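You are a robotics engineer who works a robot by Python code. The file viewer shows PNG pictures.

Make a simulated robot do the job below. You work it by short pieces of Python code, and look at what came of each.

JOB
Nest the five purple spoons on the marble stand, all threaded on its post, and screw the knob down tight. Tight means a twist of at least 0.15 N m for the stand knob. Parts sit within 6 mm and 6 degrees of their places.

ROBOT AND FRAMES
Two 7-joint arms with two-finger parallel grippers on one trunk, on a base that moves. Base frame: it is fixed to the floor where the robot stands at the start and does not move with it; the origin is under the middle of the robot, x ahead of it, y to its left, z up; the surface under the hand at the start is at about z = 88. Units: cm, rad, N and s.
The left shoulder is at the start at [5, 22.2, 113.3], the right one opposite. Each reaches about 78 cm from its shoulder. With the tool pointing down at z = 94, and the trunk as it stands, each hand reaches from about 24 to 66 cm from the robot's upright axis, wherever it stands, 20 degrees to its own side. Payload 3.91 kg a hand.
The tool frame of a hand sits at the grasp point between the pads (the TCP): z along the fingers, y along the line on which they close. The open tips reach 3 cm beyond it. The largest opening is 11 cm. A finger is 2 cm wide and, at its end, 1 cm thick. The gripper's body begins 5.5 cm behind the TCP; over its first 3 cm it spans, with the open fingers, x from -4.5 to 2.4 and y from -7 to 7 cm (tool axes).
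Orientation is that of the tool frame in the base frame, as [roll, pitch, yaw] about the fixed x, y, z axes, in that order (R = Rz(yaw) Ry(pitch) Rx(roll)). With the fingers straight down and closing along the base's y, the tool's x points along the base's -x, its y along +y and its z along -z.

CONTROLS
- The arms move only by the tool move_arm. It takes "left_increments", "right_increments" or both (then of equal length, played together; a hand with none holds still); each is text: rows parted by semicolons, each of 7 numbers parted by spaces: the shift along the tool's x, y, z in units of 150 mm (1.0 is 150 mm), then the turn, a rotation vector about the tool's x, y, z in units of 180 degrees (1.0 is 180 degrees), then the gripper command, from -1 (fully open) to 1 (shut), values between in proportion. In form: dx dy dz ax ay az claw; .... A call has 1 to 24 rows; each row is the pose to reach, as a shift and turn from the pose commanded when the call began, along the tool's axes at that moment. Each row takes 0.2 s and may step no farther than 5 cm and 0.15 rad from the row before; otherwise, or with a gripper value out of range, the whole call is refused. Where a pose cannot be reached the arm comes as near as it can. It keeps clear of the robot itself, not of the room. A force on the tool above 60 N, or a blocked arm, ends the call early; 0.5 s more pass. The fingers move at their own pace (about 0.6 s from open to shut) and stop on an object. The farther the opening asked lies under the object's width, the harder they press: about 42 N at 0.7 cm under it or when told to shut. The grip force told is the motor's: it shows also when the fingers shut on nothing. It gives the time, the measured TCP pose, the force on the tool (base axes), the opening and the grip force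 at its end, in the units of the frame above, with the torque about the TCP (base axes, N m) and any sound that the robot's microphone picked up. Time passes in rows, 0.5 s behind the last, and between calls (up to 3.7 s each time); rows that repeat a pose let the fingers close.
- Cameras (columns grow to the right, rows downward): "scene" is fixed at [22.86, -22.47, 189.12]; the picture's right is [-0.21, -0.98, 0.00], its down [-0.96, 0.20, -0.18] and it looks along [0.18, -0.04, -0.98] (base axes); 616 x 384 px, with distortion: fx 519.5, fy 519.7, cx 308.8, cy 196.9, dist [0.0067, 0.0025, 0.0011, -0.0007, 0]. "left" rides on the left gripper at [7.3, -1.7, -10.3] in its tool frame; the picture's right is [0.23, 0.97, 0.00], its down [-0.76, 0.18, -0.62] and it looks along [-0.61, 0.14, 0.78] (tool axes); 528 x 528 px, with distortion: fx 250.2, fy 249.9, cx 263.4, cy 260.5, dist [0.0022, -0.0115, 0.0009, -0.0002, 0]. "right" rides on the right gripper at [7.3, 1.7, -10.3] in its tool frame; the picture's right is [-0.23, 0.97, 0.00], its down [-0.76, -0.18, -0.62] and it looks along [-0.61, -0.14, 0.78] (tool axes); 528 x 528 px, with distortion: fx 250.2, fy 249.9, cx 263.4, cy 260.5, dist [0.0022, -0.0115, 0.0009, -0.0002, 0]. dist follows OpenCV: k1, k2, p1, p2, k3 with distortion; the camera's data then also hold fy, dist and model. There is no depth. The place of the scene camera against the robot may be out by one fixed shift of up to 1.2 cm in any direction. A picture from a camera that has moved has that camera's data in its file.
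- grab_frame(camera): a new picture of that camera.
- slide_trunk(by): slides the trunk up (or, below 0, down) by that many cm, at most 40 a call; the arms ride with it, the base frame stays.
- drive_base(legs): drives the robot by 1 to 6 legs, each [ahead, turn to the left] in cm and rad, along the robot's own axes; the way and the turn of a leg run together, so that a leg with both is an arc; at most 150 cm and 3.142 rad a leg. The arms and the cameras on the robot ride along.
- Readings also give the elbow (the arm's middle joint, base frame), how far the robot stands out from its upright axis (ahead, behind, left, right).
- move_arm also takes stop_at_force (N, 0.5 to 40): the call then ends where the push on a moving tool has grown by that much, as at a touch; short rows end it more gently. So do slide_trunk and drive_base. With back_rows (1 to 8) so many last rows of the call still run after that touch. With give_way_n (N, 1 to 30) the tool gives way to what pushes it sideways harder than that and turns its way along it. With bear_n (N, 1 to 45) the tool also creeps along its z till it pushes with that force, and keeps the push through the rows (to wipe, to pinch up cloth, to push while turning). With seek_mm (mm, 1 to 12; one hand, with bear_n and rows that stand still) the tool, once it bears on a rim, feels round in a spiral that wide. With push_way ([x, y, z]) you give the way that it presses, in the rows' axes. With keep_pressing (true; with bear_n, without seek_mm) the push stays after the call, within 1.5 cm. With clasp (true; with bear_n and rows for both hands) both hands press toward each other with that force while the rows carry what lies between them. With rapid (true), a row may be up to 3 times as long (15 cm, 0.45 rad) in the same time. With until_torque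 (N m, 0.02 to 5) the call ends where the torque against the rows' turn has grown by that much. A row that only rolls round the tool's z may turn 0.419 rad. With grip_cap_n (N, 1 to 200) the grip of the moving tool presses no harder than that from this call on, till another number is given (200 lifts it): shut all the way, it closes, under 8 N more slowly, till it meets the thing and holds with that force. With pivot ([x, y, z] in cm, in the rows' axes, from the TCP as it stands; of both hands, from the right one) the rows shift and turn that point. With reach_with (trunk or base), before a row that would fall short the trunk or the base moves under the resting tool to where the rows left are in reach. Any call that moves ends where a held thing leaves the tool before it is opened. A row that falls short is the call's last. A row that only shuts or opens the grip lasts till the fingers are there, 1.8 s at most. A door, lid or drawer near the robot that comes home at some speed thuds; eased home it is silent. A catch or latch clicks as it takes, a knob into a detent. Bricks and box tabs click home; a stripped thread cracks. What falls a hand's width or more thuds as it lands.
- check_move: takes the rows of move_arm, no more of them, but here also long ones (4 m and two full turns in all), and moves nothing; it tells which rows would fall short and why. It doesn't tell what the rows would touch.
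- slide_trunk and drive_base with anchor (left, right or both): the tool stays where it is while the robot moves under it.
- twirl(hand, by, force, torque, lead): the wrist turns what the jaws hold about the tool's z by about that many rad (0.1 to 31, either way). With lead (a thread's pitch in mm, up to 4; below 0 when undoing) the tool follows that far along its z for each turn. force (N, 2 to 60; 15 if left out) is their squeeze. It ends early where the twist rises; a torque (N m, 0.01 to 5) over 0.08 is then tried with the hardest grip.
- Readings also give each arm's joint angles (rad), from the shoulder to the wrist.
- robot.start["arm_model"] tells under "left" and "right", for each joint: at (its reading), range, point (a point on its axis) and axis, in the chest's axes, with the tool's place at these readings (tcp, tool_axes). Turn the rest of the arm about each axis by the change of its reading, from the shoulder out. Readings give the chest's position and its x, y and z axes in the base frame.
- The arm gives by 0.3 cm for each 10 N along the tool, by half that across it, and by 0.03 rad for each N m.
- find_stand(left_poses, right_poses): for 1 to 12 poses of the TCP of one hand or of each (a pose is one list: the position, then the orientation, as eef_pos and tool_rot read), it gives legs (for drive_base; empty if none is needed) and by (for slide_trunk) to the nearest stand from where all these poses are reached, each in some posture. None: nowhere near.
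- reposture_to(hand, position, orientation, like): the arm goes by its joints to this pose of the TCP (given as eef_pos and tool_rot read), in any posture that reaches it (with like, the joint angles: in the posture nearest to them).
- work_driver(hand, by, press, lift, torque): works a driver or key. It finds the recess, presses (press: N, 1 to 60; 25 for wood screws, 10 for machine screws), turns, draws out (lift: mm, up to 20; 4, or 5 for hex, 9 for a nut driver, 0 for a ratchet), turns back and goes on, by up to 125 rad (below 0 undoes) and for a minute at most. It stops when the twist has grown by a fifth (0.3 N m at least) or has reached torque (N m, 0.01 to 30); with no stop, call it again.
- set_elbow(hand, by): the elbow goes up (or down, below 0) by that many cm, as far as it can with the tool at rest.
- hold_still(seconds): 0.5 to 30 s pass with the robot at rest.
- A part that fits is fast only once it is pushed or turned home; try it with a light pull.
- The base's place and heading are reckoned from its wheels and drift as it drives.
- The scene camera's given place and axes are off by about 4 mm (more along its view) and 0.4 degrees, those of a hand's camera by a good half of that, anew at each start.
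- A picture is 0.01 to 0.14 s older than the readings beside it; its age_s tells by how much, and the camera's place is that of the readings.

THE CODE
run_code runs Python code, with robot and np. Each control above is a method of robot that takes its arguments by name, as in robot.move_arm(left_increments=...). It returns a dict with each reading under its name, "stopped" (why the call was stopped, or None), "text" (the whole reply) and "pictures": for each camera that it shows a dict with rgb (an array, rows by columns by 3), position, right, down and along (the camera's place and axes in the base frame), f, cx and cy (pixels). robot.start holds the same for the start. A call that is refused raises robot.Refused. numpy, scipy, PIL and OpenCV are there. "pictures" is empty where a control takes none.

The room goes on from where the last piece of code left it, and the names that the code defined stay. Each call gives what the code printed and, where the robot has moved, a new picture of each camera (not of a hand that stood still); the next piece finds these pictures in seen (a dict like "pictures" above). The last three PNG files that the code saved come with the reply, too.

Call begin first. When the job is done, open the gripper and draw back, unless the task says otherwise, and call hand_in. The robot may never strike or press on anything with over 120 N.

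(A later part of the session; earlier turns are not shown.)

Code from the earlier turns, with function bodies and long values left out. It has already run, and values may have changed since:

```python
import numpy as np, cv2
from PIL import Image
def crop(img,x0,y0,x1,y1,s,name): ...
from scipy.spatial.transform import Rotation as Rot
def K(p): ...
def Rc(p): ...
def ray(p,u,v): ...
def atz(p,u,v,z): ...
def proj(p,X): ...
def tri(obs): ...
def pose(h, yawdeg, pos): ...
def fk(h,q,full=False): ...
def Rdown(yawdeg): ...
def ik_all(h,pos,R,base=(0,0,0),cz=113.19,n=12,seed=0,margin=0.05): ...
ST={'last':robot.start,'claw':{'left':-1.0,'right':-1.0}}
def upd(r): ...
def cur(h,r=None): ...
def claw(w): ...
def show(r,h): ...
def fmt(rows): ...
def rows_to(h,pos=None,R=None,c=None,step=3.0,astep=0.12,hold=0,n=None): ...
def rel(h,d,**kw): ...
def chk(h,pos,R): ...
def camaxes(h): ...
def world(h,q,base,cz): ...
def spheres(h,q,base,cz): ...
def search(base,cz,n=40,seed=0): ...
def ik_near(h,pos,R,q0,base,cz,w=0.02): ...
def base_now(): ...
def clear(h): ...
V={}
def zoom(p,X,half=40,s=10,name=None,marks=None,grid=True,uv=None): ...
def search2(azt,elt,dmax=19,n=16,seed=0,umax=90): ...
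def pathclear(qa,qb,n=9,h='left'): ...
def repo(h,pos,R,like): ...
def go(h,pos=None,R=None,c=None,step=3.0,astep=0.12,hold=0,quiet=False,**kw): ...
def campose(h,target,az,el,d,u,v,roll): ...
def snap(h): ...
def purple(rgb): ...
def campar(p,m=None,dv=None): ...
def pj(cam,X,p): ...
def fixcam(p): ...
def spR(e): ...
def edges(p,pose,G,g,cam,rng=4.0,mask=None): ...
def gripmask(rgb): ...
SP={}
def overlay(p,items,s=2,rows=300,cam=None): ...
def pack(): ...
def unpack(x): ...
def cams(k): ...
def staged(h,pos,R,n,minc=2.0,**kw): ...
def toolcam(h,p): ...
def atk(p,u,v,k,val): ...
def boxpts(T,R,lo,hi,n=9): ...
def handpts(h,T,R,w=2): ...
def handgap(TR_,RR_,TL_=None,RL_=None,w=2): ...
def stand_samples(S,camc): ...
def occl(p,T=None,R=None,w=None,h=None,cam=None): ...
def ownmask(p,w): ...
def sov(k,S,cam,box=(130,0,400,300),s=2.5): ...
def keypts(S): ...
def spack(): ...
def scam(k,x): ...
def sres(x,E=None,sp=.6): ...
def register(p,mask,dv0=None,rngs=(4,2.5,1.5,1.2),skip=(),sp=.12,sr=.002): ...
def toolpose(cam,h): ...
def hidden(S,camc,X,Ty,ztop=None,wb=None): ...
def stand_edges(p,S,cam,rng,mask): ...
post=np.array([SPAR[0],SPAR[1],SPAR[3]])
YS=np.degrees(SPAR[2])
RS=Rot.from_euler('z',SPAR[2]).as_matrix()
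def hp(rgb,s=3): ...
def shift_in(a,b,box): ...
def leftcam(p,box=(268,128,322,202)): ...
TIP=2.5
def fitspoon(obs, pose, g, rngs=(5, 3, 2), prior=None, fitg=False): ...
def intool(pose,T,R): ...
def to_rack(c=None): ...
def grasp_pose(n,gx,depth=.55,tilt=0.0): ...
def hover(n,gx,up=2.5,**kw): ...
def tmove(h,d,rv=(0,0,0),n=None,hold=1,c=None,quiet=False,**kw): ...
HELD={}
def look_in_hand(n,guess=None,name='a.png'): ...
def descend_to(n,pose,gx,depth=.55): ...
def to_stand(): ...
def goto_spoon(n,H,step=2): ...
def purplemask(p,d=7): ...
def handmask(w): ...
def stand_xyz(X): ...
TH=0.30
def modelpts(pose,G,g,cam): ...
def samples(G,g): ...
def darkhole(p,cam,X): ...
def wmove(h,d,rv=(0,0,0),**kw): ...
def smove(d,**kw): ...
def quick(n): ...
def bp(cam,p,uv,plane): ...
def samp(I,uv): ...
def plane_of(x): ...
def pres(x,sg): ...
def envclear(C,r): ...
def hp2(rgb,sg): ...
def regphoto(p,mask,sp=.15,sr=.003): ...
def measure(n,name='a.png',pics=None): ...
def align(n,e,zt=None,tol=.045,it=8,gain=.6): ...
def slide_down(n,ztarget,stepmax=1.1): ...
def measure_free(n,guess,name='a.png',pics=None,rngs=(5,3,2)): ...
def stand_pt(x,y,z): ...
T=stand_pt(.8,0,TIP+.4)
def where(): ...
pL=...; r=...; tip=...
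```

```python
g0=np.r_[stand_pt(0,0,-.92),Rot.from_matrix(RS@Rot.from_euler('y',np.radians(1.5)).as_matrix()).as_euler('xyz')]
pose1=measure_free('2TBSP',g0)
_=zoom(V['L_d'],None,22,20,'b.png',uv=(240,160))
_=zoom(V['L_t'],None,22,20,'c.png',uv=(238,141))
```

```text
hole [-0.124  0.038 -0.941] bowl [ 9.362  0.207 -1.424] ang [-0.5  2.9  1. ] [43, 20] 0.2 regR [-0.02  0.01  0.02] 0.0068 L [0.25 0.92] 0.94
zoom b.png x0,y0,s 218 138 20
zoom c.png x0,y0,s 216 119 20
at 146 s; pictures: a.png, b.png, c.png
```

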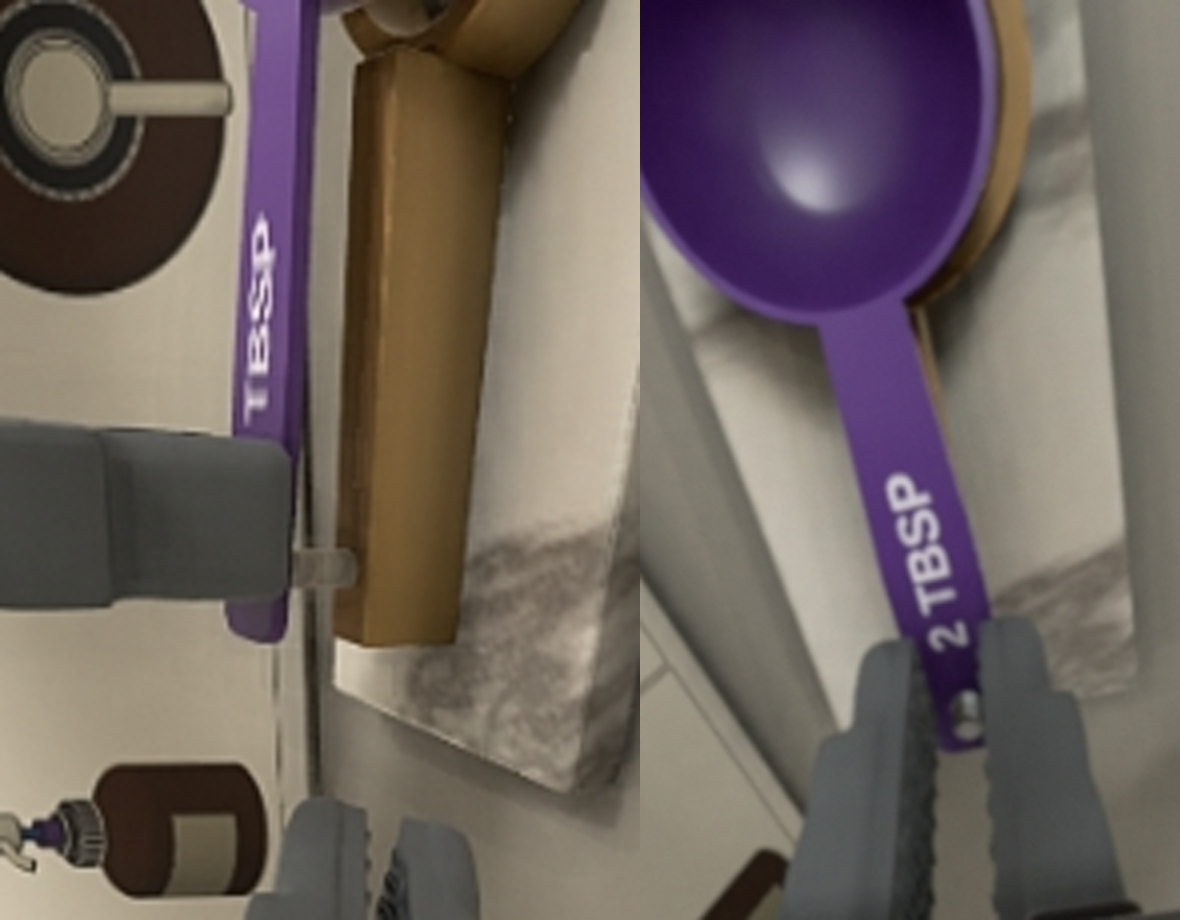

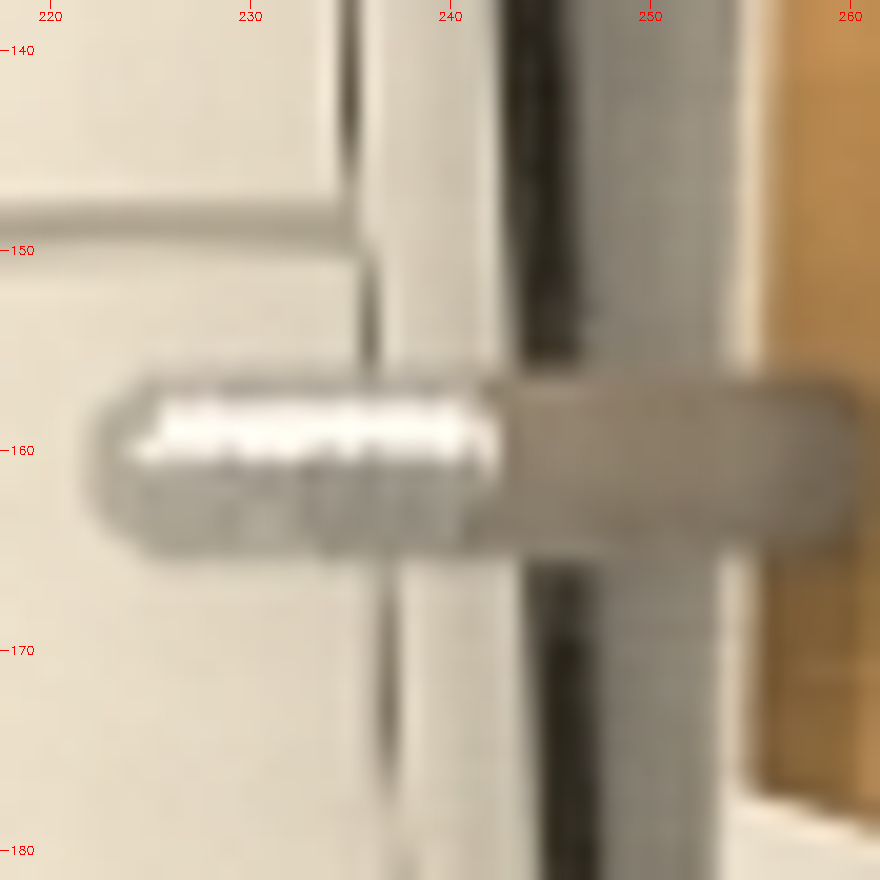

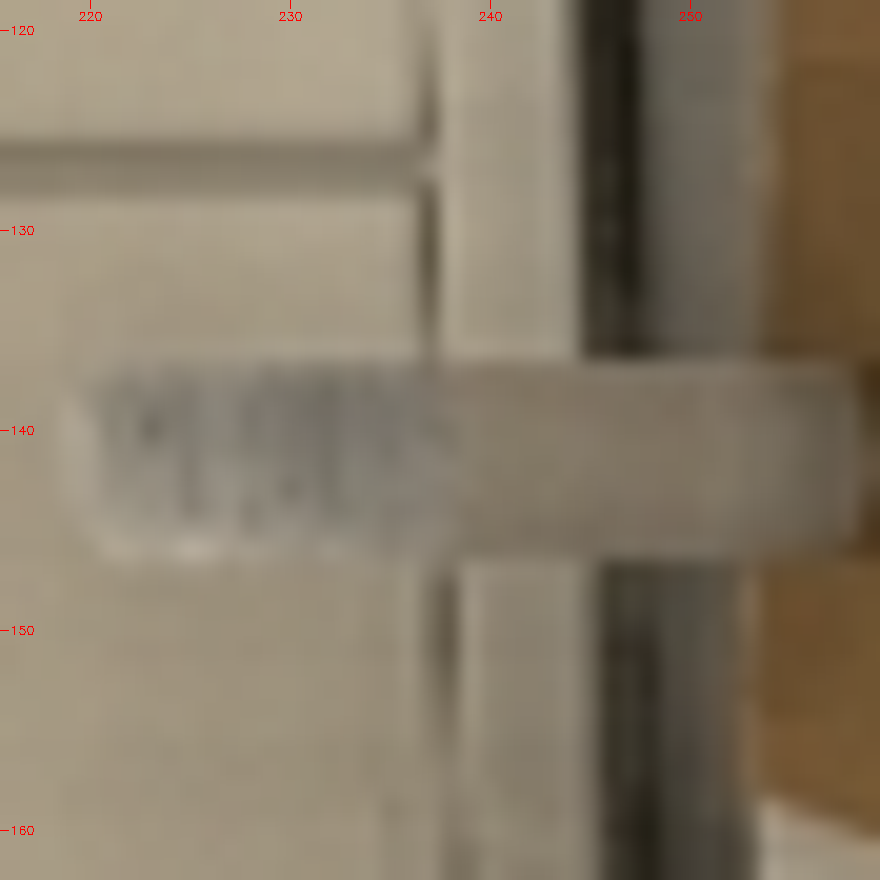

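```python
for k in range(4):
    r=smove([.05,-.015,-.02],n=1,hold=2,quiet=True); print(r['right_wrist_force']); g0=pose1.copy(); pL=snap('left')
    pm=(pL['rgb'][...,2].astype(int)-pL['rgb'][...,1])>12; c=np.nonzero(pm[155,200:280])[0]+200; print('handle end cols',c.min(),c.max())
    if c.min()>236: break
crop(pL['rgb'],170,0,330,210,4,'b.png'); tip=where()
```

```text
[0.3, -1.6, 0.4]
handle end cols 228 240
[0.1, -0.4, -0.4]
handle end cols 249 262
tip in stand [ 0.81  -0.055 -1.052] dv [0.07 0.13 0.05] 0.0066
at 148 s; pictures: scene, b.png
```

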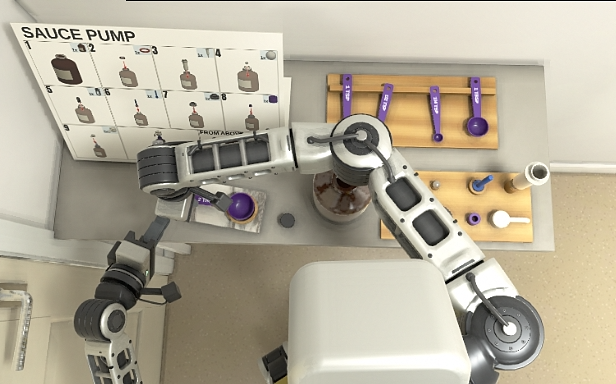

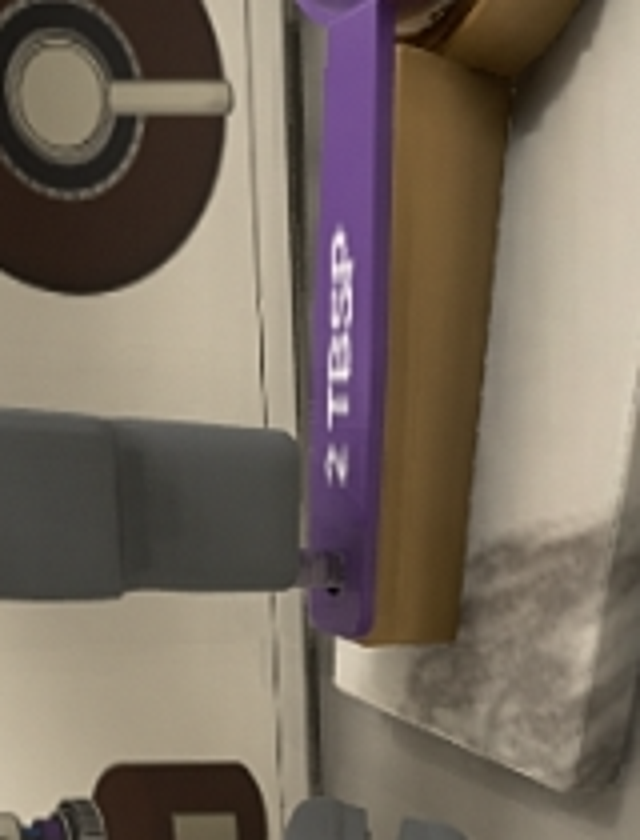

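```python
r=smove([0,0,2],n=4,quiet=True)
r=go('right',stand_pt(3.5,0,TIP+1),Rdown(YS),c=claw(3.2),hold=1,quiet=True)
SEAT={}
def seatguess(k): return np.r_[stand_pt(0,0,-2.78+.3*k),0,0,np.radians(YS)]
SEAT['2TBSP']=measure_free('2TBSP',seatguess(1))
```

```text
hole [-0.058 -0.002 -2.439] bowl [ 9.441  0.175 -2.399] ang [-0.3 -0.2  1.1] [79, 52] 0.16 regR [-0.02 -0.08 -0.02] 0.0031 L [0.12 0.19] 0.94
at 150 s; pictures: scene, right, a.png
```

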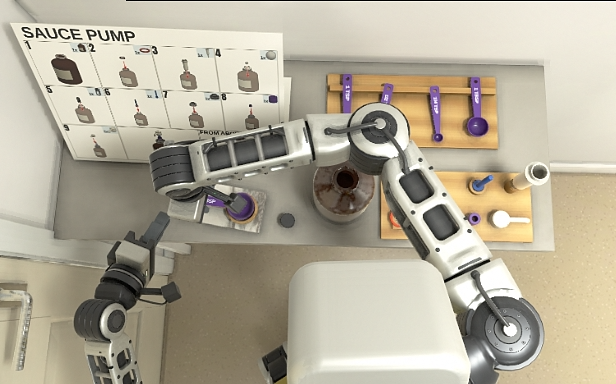

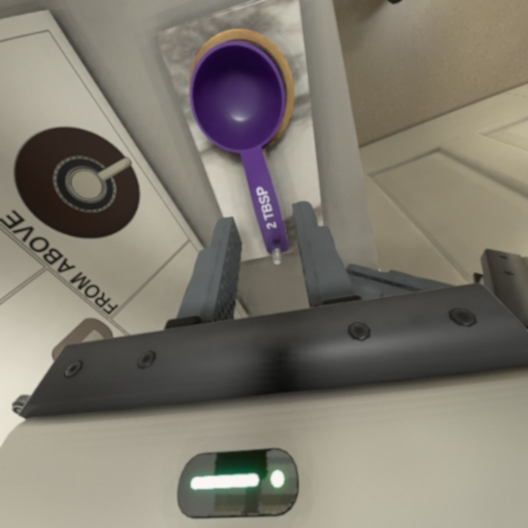

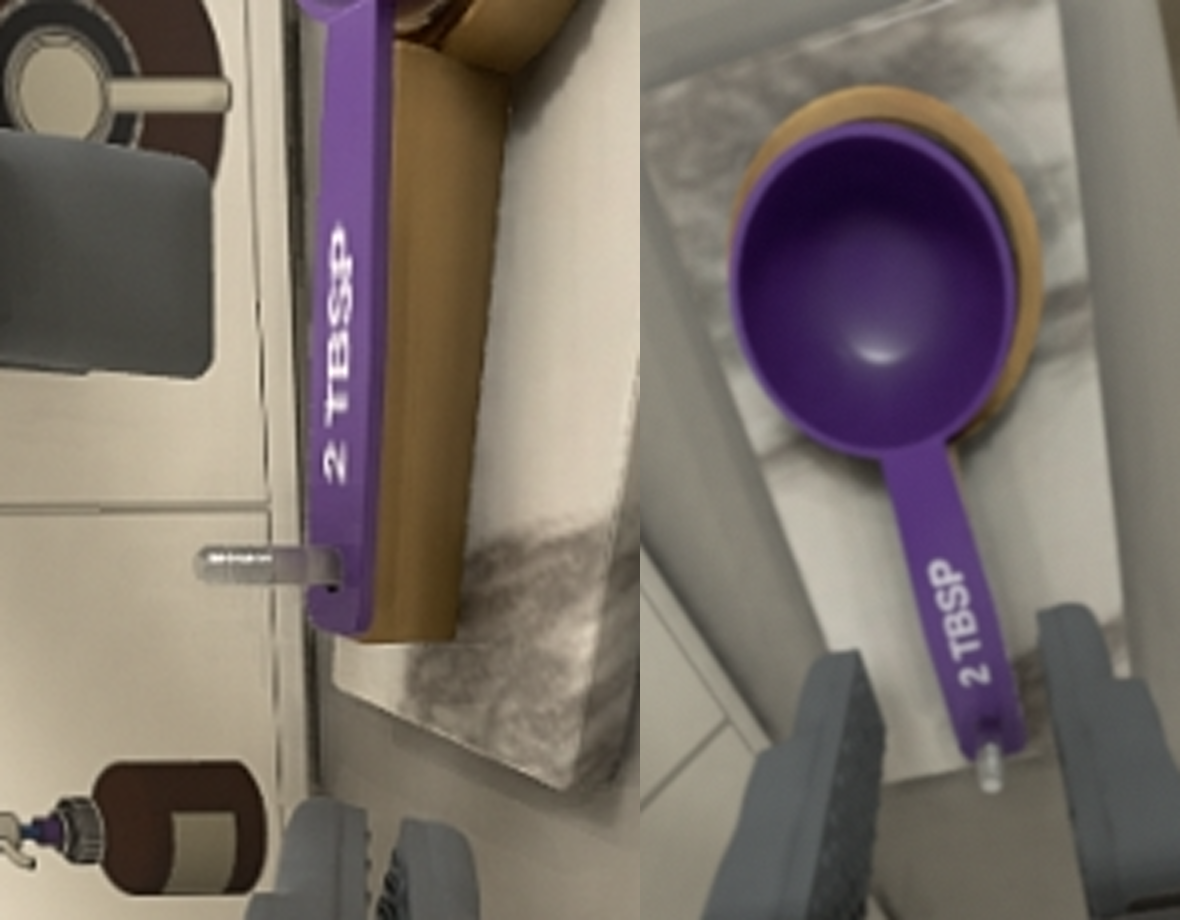

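```python
ok=to_rack(c=claw(3.2))
if ok: pose_h=hover('1TBSP',3.9,depth=.9)
```

```text
1 [50.03, -22.0, 110.67] elb [42.4, -49.13, 122.4] q [ 1.64  0.57 -1.36  1.59  1.63 -1.82  0.57] sheet 5.6 cz 120.53
1 [51.74, -36.06, 111.26] elb [37.49, -60.21, 123.36] q [ 1.68  0.97 -1.4   1.75  1.68 -1.81  0.86] bot 7.1 cz 120.84
1 [51.35, -49.16, 107.59] elb [30.18, -68.04, 121.15] q [ 1.58  1.35 -1.39  1.82  1.62 -1.75  0.8 ] back 7.8 cz 120.84
2 [50.76, -62.41, 104.11] elb [23.08, -71.49, 121.22] q [ 1.47  1.6  -1.4   1.67  1.58 -1.64  0.65] back 5.6 cz 120.84
right pos [51.86, -62.06, 94.92] rot [-3.135, 0.0, 2.88] F [-0.4, -0.1, -0.1] T [-0.02, 0.0, -0.01] w 3.22 gf 0.0 
   q [1.302, 1.538, -1.52, 1.604, 1.55, -1.36, 0.653] elb [25.14, -70.75, 120.35] chest z 120.84 stopped None
fit [ 55.439 -63.341  90.789] [ -0.122  -3.549 165.043] [98] 0.2 shift vs map [-0.072 -0.079  0.055]
in tool [-3.789 -0.284  4.133] [-0.499  3.549 -0.039] {'wall': 73.2, 'back': 4.7, 'sheet': 30.3, 'tab': 1.9, 'bot': 18.5, 'hd': 72.9}
at 158 s; pictures: scene, right, a.png
```

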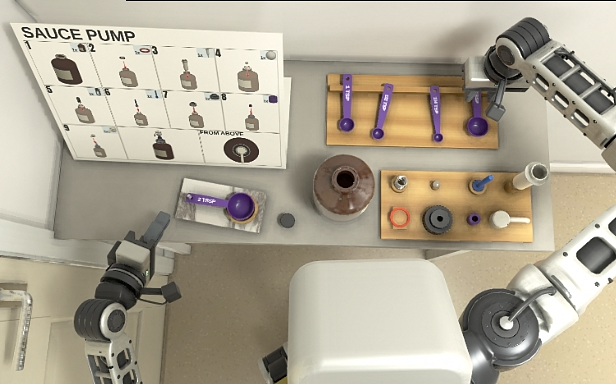

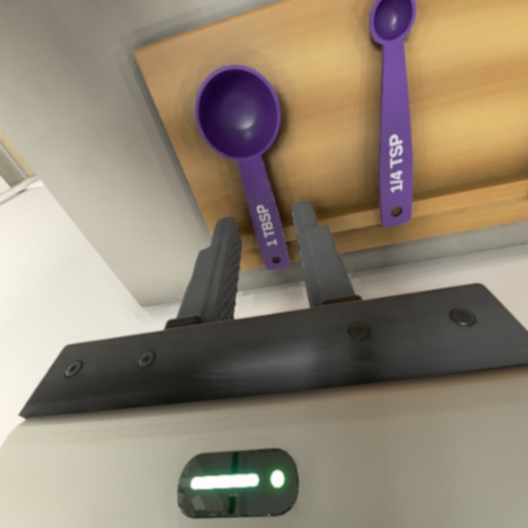

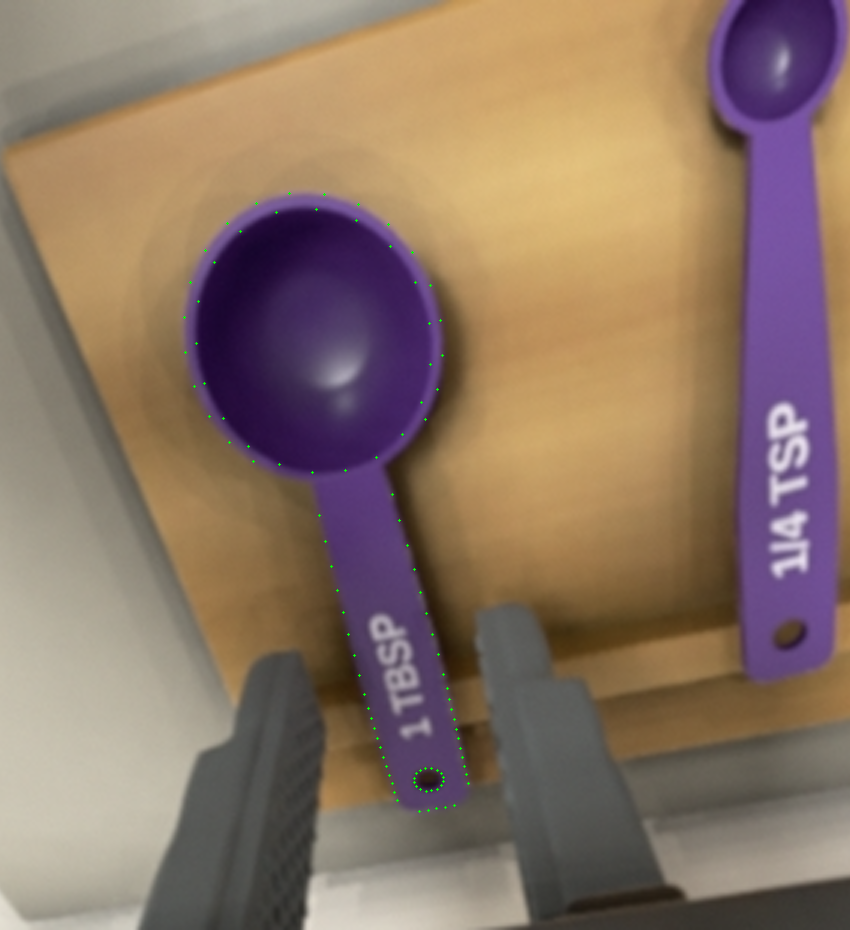

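```python
def pick(n,pose,gx,depth,cap=30):
    T,R=cur('right'); gp=R.T@(pose[:3]+gx*spR(pose[3:])[:,0]-T); d=gp-[0,0.05,TIP-depth]; yaw=intool(pose,T,R)[1][2]
    tmove('right',[d[0]*.7,d[1]*.6,0],[0,0,np.radians(yaw)],quiet=True,hold=0); r=tmove('right',[0,0,d[2]],n=8,stop_at_force=4,quiet=True)
    if r['stopped']: return False
    ps=look_in_hand(n,pose,'a.png')
    for k in range(3):
        t,Rr=HELD[n]; d=t+gx*Rr[:,0]-[0,.05,TIP-depth]; print('grip error',d)
        if abs(d[1])<.1 and abs(d[2])<.1: break
        r=tmove('right',[0,.6*d[1]*(abs(d[1])>=.1),.8*d[2]*(abs(d[2])>=.1)],n=1,quiet=True,stop_at_force=4); ps=look_in_hand(n,ps,'a.png')
        if r['stopped']: return False
    r=tmove('right',[0,0,0],c=1.0,hold=4,grip_cap_n=cap,quiet=True); look_in_hand(n,None,'a.png')
    r=wmove('right',[0,0,3],n=6); look_in_hand(n,None,'b.png'); return not r['stopped'] and r['right_grip_width']>1
ok=pick('1TBSP',pose_h,3.9,.9); print(ok)
```

```text
in tool [-3.946  0.189  1.87 ] [-0.322  2.788 -0.238] [74] 0.17
grip error [-0.05   0.123  0.081]
in tool [-4.015  0.125  1.829] [-0.724  2.978 -0.184] [80] 0.21
grip error [-0.12   0.061  0.027]
in tool [-4.008  0.039  1.843] [-0.634  2.965  0.211] [53] 0.16
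right pos [51.76, -62.36, 95.82] rot [-3.136, 0.0, 2.882] F [0.2, -0.3, 0.5] T [-0.03, 0.02, 0.0] w 1.64 gf 25.0 
   q [1.297, 1.55, -1.491, 1.611, 1.553, -1.381, 0.648] elb [24.62, -71.05, 120.31] chest z 120.84 stopped None
in tool [-4.008  0.065  1.944] [-0.349  3.416  0.006] [59] 0.21
True
at 165 s; pictures: scene, right, a.png, b.png
```

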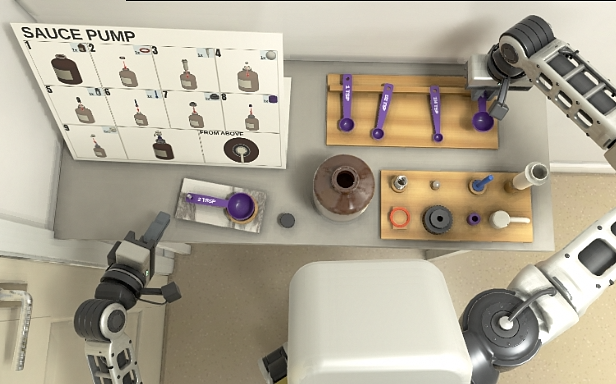

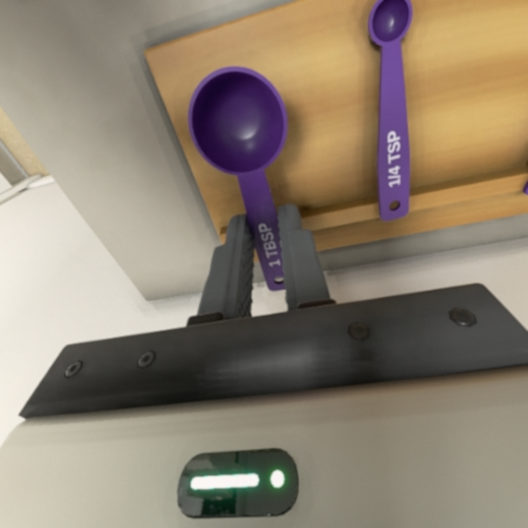

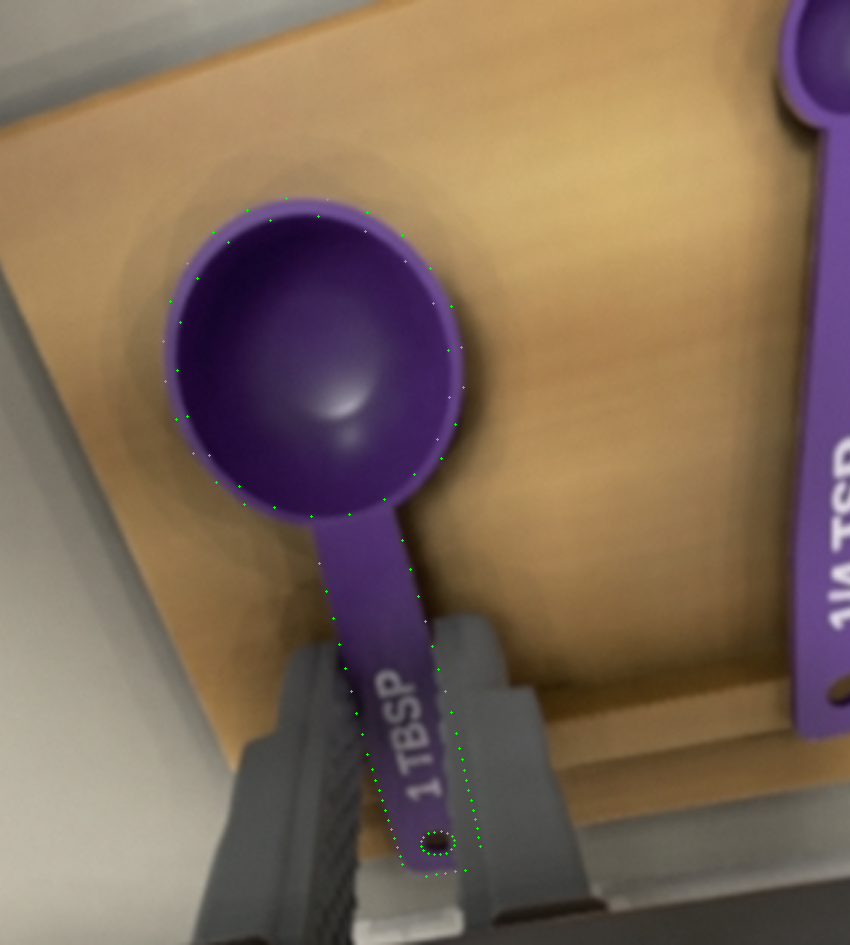

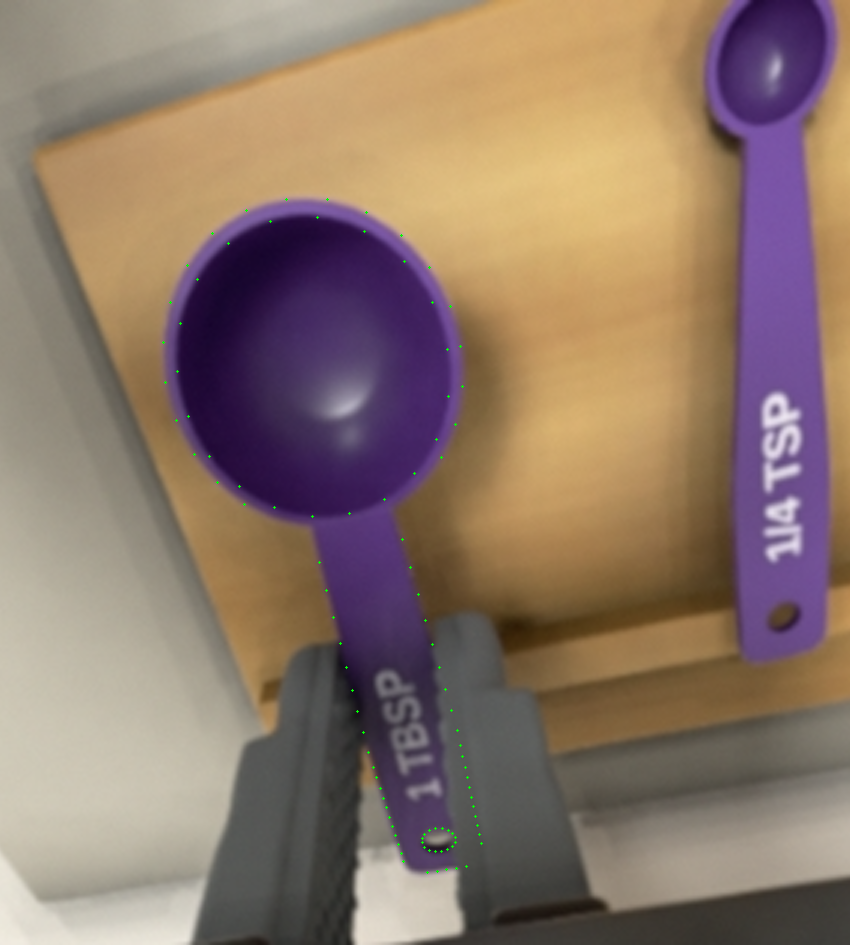

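```python
def standshift():
    p=snap('left'); a=shift_in(V['L_e']['rgb'],p['rgb'],(272,128,322,202)); b=shift_in(V['L_e']['rgb'],p['rgb'],(160,185,222,228)); print('stand px shift',a[0].round(2),'sheet',b[0].round(2))
standshift()
ok=to_stand(); n='1TBSP'
if ok:
    look_in_hand(n,None,'b.png')
    r=goto_spoon(n,post+[0,0,TH+.6]); print(clear('right')); e,ang=measure(n); print(HELD[n][0])
```

```text
stand px shift [0.38 0.62] sheet [0.36 0.41]
1 [52.01, -39.89, 112.07] elb [36.47, -62.3, 121.85] q [ 1.58  1.06 -1.26  1.76  1.64 -1.89  0.94] back 9.0 cz 121.19
1 [50.93, -22.09, 111.84] elb [42.36, -48.92, 123.67] q [ 1.66  0.56 -1.38  1.54  1.65 -1.82  0.54] sheet 5.5 cz 120.83
1 [43.49, -7.94, 105.15] elb [41.89, -36.5, 120.77] q [ 1.56  0.15 -1.45  1.42  1.54 -1.69  0.43] bot 10.8 cz 120.88
in tool [-4.006  0.062  1.952] [0.778 3.216 0.021] [49] 0.3
hand gap 3.5
right pos [43.96, -7.96, 97.04] rot [3.129, 0.063, -1.987] F [0.6, 0.0, -0.9] T [0.01, -0.01, 0.0] w 1.64 gf 25.2 
   q [1.414, 0.192, -1.531, 1.45, 1.405, -1.499, 0.424] elb [41.69, -37.87, 116.5] chest z 121.1 stopped None
{'wall': 24.3, 'back': 18.8, 'sheet': 7.2, 'tab': 4.0, 'bot': 6.6, 'hd': 23.4}
HOLE [-0.045  0.289  0.577] left-only [-0.076  0.582] ang [-1.6  0.2 -0.1] | regR [0.01 0.13 0.02] [-0.01 -0.1  -0.05] 8549 0.004 L [0.47 0.91] 0.93 fit [55, 21] 0.23
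[-4.001  0.064  1.935]
at 173 s; pictures: scene, right, b.png, a.png
```

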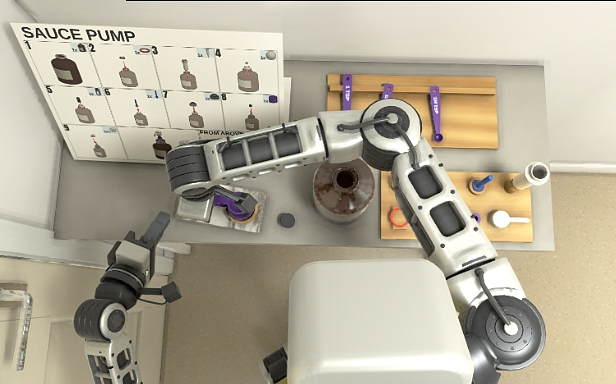

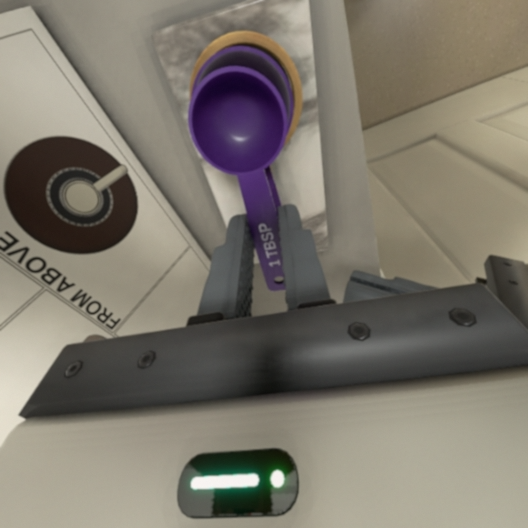

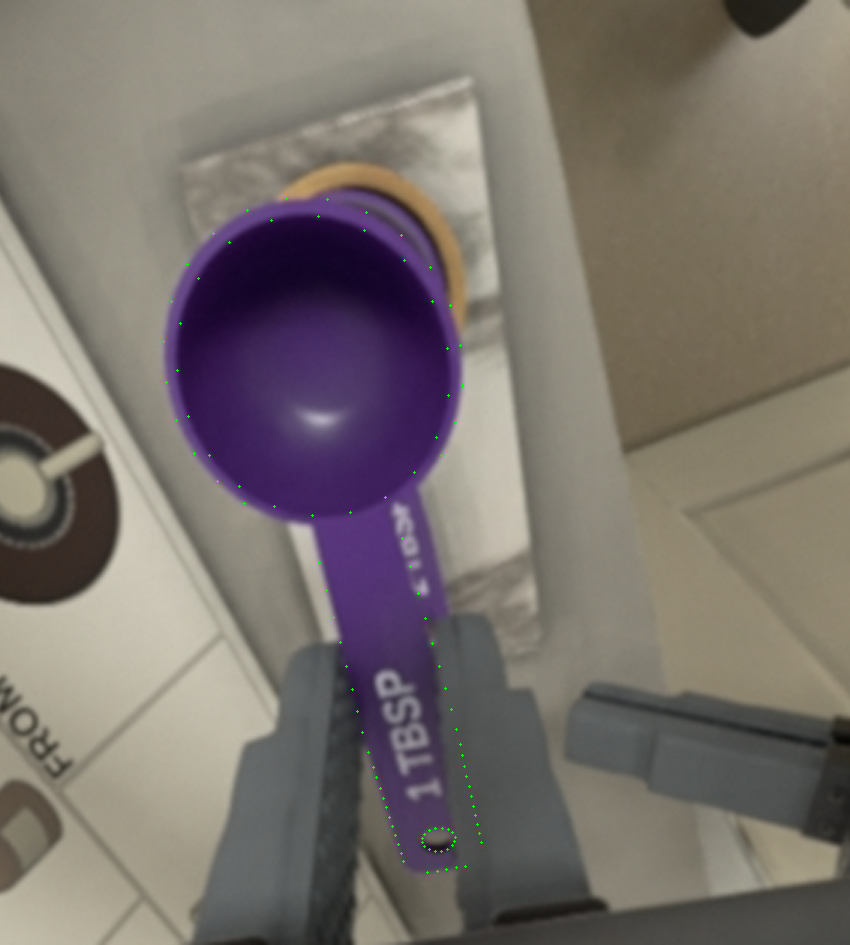

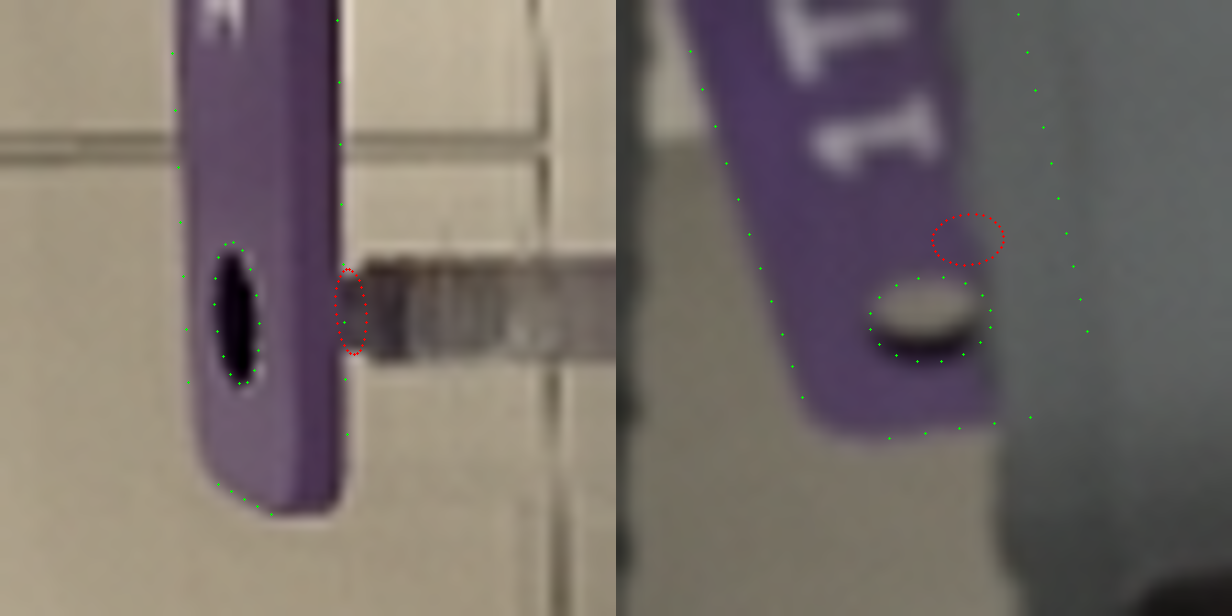

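```python
def level(n,ang,k=.8):
    rv=RS@np.radians(-np.array(ang)*k); T,R=cur('right'); t=R@HELD[n][0]
    return wmove('right',-np.cross(rv,t),rv,n=1,quiet=True)
r=level(n,ang*[1,0,0]); e,ang=measure(n); e=align(n,e,zt=.5)
if abs(e[0])<.06 and abs(e[1])<.06:
    r=smove([0,0,-.65],n=6,hold=1,stop_at_force=2.5); measure(n); print(HELD[n][0])
```

```text
HOLE [0.028 0.294 0.646] left-only [-0.015  0.65 ] ang [-0.6 -0.  -0.1] | regR [-0.01  0.08 -0.  ] [-0.02 -0.09  0.05] 8655 0.0037 L [0.43 0.82] 0.93 fit [57, 24] 0.22
cmd [ 0.    -0.176 -0.117] [1.419, 0.187, -1.539, 1.468, 1.388, -1.506, 0.449] [0.0, -0.4, 0.6]
HOLE [0.082 0.082 0.564] left-only [0.055 0.573] ang [-0.5 -0.2 -0.2] | regR [ 0.06  0.11 -0.05] [ 0.04 -0.15 -0.02] 8898 0.0039 L [0.45 0.84] 0.9 fit [59, 22] 0.19
cmd [-0.033 -0.049 -0.   ] [1.419, 0.187, -1.541, 1.47, 1.388, -1.506, 0.452] [-0.5, 0.1, 0.3]
HOLE [ 0.093 -0.025  0.57 ] left-only [0.07  0.586] ang [-0.7 -0.  -0.2] | regR [ 0.01  0.1  -0.01] [ 0.05 -0.08 -0.03] 8964 0.0038 L [0.47 0.79] 0.89 fit [59, 20] 0.15
cmd [-0.042  0.    -0.   ] [1.419, 0.183, -1.539, 1.464, 1.388, -1.508, 0.45] [0.3, -0.5, -0.2]
HOLE [-0.011 -0.054  0.551] left-only [-0.03   0.559] ang [-0.3  0.1 -0.2] | regR [-0.06  0.06 -0.08] [-0.02 -0.06  0.09] 8812 0.004 L [0.44 0.74] 0.88 fit [57, 28] 0.14
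cmd [ 0.018  0.032 -0.   ] [1.419, 0.183, -1.539, 1.464, 1.388, -1.508, 0.45] [-0.5, 0.5, -0.2]
HOLE [-0.008 -0.054  0.562] left-only [-0.034  0.569] ang [-0.3  0.2 -0.1] | regR [-0.07  0.06 -0.07] [-0.03 -0.05  0.09] 8806 0.0039 L [0.47 0.81] 0.88 fit [58, 27] 0.19
cmd [ 0.02   0.032 -0.   ] [1.419, 0.183, -1.539, 1.464, 1.388, -1.508, 0.45] [0.9, 1.3, -0.5]
HOLE [-0.006 -0.034  0.56 ] left-only [-0.032  0.565] ang [-0.3  0.1 -0.2] | regR [-0.06  0.05 -0.07] [-0.02 -0.05  0.09] 8806 0.0039 L [0.47 0.81] 0.88 fit [59, 26] 0.17
right pos [43.41, -8.03, 96.47] rot [-3.132, 0.062, -1.989] F [0.0, -0.2, -0.1] T [0.0, 0.0, 0.03] w 1.64 gf 25.1 
   q [1.408, 0.187, -1.546, 1.468, 1.379, -1.497, 0.45] elb [42.12, -37.98, 116.42] chest z 121.1 stopped None
HOLE [ 0.114 -0.019 -0.019] left-only [0.257 0.026] ang [-0.3  0.1 -0.2] | regR [-0.01  0.19  0.07] [-0.07 -0.23 -0.02] 8902 0.0046 L [0.46 0.82] 0.86 fit [58, 30] 0.14
[-4.002  0.063  1.915]
at 178 s; pictures: scene, right, a.png
```

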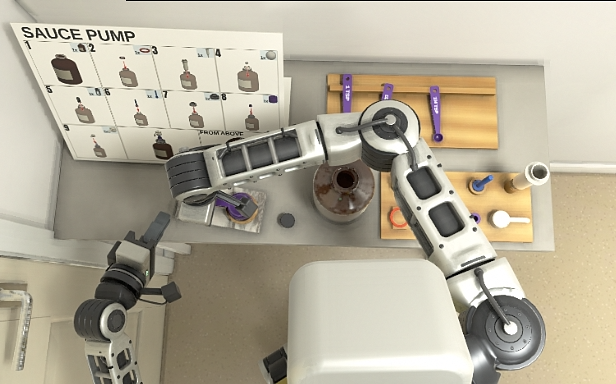

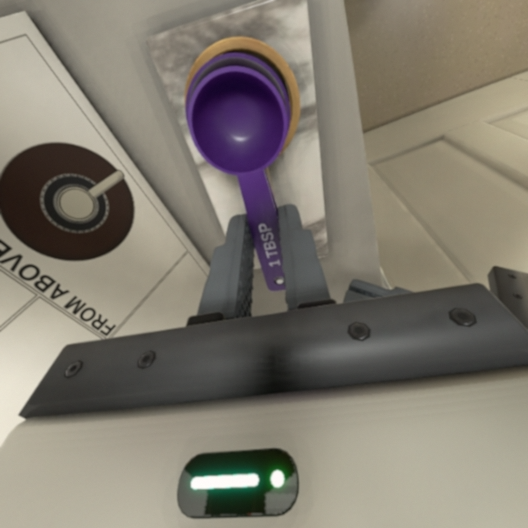

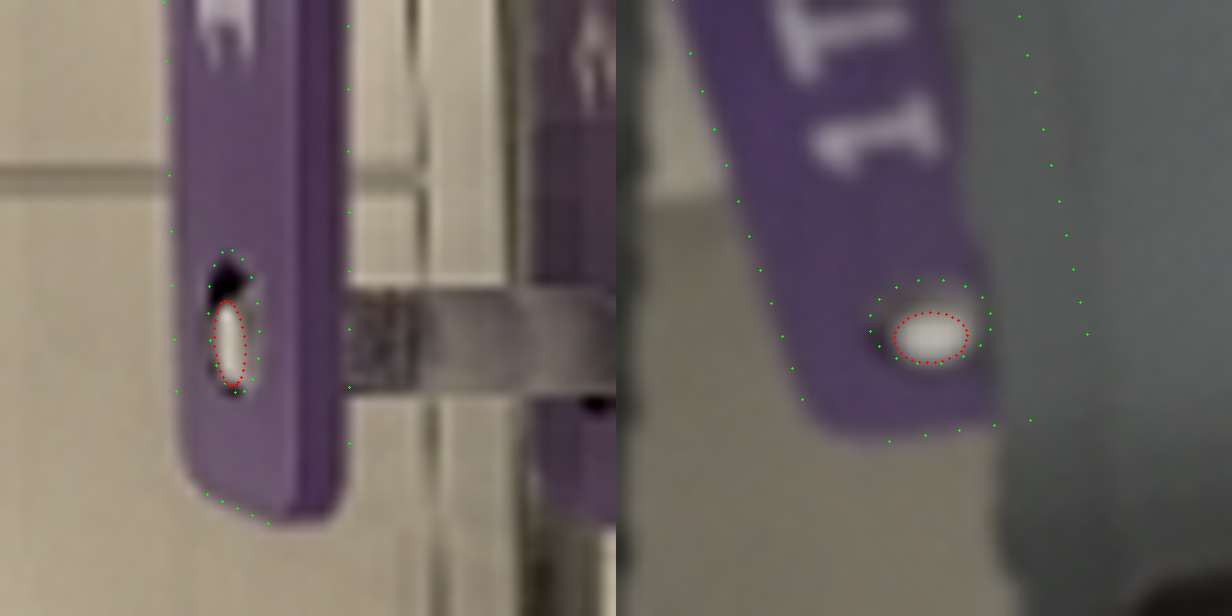

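```python
def ej(n,name='a.png'):
    measure(n,name); M=ST['meas']; print('      held',HELD[n][0],'pitch in tool %.1f'%intool(M['pose'],M['T'],M['R'])[1][1]); return M['e']
def pass_ledge(n,zend,tol=.04,it=16):
    e=ST['meas']['e']; z_in0=HELD[n][0][2]
    for k in range(it):
        if e[2]<zend+.08: return True
        cen=abs(e[0])<tol and abs(e[1])<tol; g=.5
        if e[2]>-.6: d=[-g*e[0],-g*e[1],-.72-e[2]]
        elif e[2]<-1.08: d=[-.3*e[0],-.3*e[1],max(zend-e[2],-.5)]
        elif cen: d=[0,0,-.2]
        else: d=[-g*e[0]*(abs(e[0])>tol*.6),-g*e[1]*(abs(e[1])>tol*.6),0]
        r=smove(d,n=max(1,int(abs(d[2])/.1)),hold=1,quiet=True,stop_at_force=2.5); print('cmd',np.round(d,3),'F',r['right_wrist_force'],'w',r['right_grip_width']); e=ej(n)
        if r['stopped'] or abs(HELD[n][0][2]-z_in0)>.2: print('HALT'); return False
    return False
ok=pass_ledge(n,-1.45); print(ok)
crop(ST['meas']['pL']['rgb'],170,0,330,210,4,'b.png')
```

```text
cmd [-0.057  0.009 -0.701] F [-0.8, -0.7, -0.4] w 1.64
HOLE [-0.006  0.017 -0.677] left-only [-0.059 -0.759] ang [-0.5 -0.  -0.2] | regR [ 0.03  0.09 -0.01] [ 0.07 -0.1  -0.05] 8448 0.0052 L [0.51 0.83] 0.85 fit [54, 26] 0.16
      held [-3.997  0.061  1.911] pitch in tool 3.3
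right pos [43.67, -7.74, 95.56] rot [-3.133, 0.061, -1.99] F [-0.4, -0.3, 0.0] T [0.0, -0.02, 0.01] w 1.64 gf 25.3 
   q [1.393, 0.182, -1.553, 1.454, 1.365, -1.485, 0.443] elb [41.85, -37.91, 116.11] chest z 121.1 stopped stopped in row 3 (right hand): the force on the tool changed by as much as was asked; the commanded pose now lies on the row's line, as far along as the tool got
cmd [ 0.   0.  -0.2] F [-0.4, -0.3, 0.0] w 1.64
HOLE [-0.005  0.023 -0.864] left-only [ 0.034 -0.83 ] ang [-0.1  0.2 -0.1] | regR [-0.1   0.04 -0.12] [-0.07 -0.18 -0.04] 8362 0.0052 L [0.46 0.87] 0.85 fit [50, 29] 0.16
      held [-4.     0.063  1.894] pitch in tool 3.2
HALT
False
at 181 s; pictures: scene, right, a.png, b.png
```

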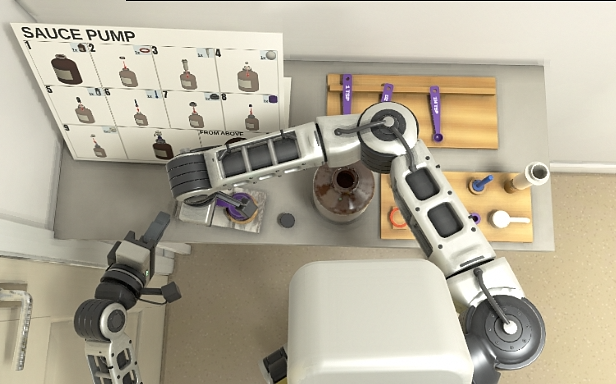

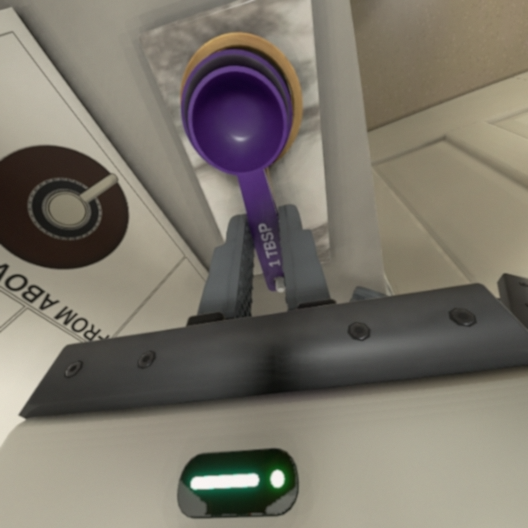

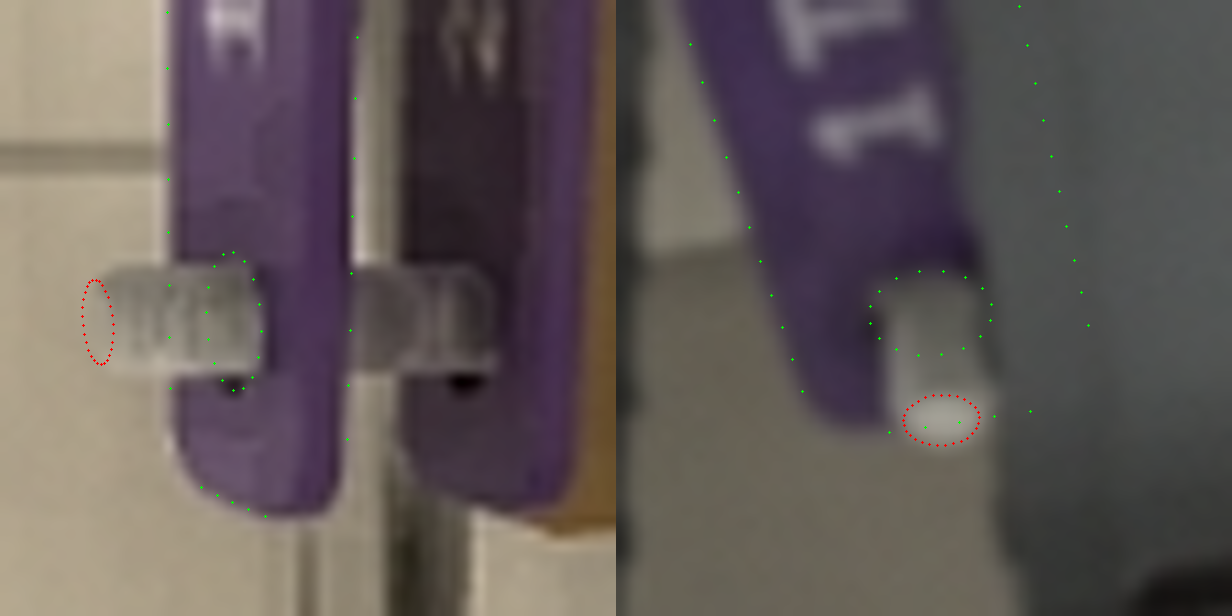

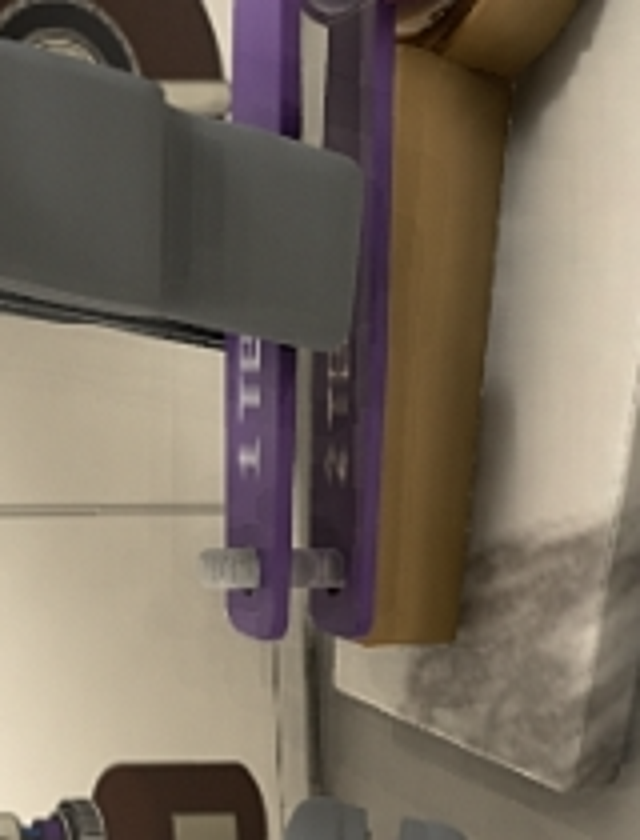

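```python
def pass_ledge(n,zend,bias=(.045,0),tol=.035,it=14):
    b=np.array([*bias,0]); e=ST['meas']['e']-b; z_in0=HELD[n][0][2]; stops=0
    for k in range(it):
        if e[2]<zend+.08: return True
        cen=abs(e[0])<tol and abs(e[1])<tol; g=.6
        if e[2]>-.6: d=[-g*e[0],-g*e[1],-.72-e[2]]
        elif e[2]<-1.05: d=[-.3*e[0],-.3*e[1],max(zend-e[2],-.5)]
        elif cen: d=[0,0,-.2]
        else: d=[-g*e[0]*(abs(e[0])>tol*.6),-g*e[1]*(abs(e[1])>tol*.6),0]
        r=smove(d,n=max(1,int(abs(d[2])/.1)),hold=1,quiet=True,stop_at_force=3); print('cmd',np.round(d,3),'F',r['right_wrist_force'],'w',r['right_grip_width']); e=ej(n)-b
        stops+=bool(r['stopped'])
        if stops>1 or r['right_grip_width']<1 or abs(HELD[n][0][2]-z_in0)>.2: print('HALT'); return False
    return False
ok=pass_ledge(n,-1.45); print(ok)
crop(ST['meas']['pL']['rgb'],170,0,330,210,4,'b.png')
```

```text
cmd [ 0.03  -0.014  0.   ] F [-0.6, -0.4, -0.5] w 1.64
HOLE [-0.005  0.022 -0.867] left-only [ 0.034 -0.814] ang [-0.3  0.1 -0.2] | regR [-0.11  0.03 -0.12] [-0.09 -0.19 -0.04] 8363 0.0052 L [0.5  0.91] 0.85 fit [53, 32] 0.16
      held [-4.001  0.062  1.896] pitch in tool 3.2
cmd [ 0.03  -0.013  0.   ] F [-0.1, 0.8, 0.5] w 1.64
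HOLE [-0.012  0.018 -0.863] left-only [ 0.001 -0.828] ang [-0.2  0.2 -0.1] | regR [-0.09  0.04 -0.12] [-0.06 -0.19 -0.04] 8348 0.0053 L [0.5  0.89] 0.85 fit [51, 29] 0.19
      held [-4.     0.065  1.891] pitch in tool 3.1
cmd [ 0.034 -0.     0.   ] F [-0.1, 0.5, 0.8] w 1.64
HOLE [ 0.044  0.029 -0.881] left-only [ 0.341 -0.785] ang [-0.4  0.2 -0.2] | regR [-0.02  0.15  0.06] [-0.05 -0.12 -0.04] 8430 0.0053 L [0.52 0.83] 0.85 fit [53, 28] 0.16
      held [-3.999  0.06   1.903] pitch in tool 3.3
cmd [ 0.   0.  -0.2] F [0.3, -0.4, 3.8] w 1.64
HOLE [ 0.061  0.028 -0.884] left-only [ 0.158 -0.944] ang [-0.5  1.1 -0.2] | regR [-0.02  0.17  0.09] [ 0.03 -0.12 -0.14] 8435 0.0053 L [0.52 1.17] 0.85 fit [52, 29] 0.15
      held [-3.999  0.062  1.844] pitch in tool 2.4
cmd [ 0.   0.  -0.2] F [-0.4, -0.2, 3.1] w 1.64
HOLE [ 0.072  0.024 -0.89 ] left-only [ 0.146 -0.956] ang [-1.   4.3 -0. ] | regR [ 0.    0.17 -0.11] [ 0.07 -0.23 -0.11] 8313 0.0056 L [0.51 1.05] 0.85 fit [47, 30] 0.17
      held [-3.998  0.065  1.669] pitch in tool -0.8
HALT
False
at 184 s; pictures: scene, a.png, b.png
```

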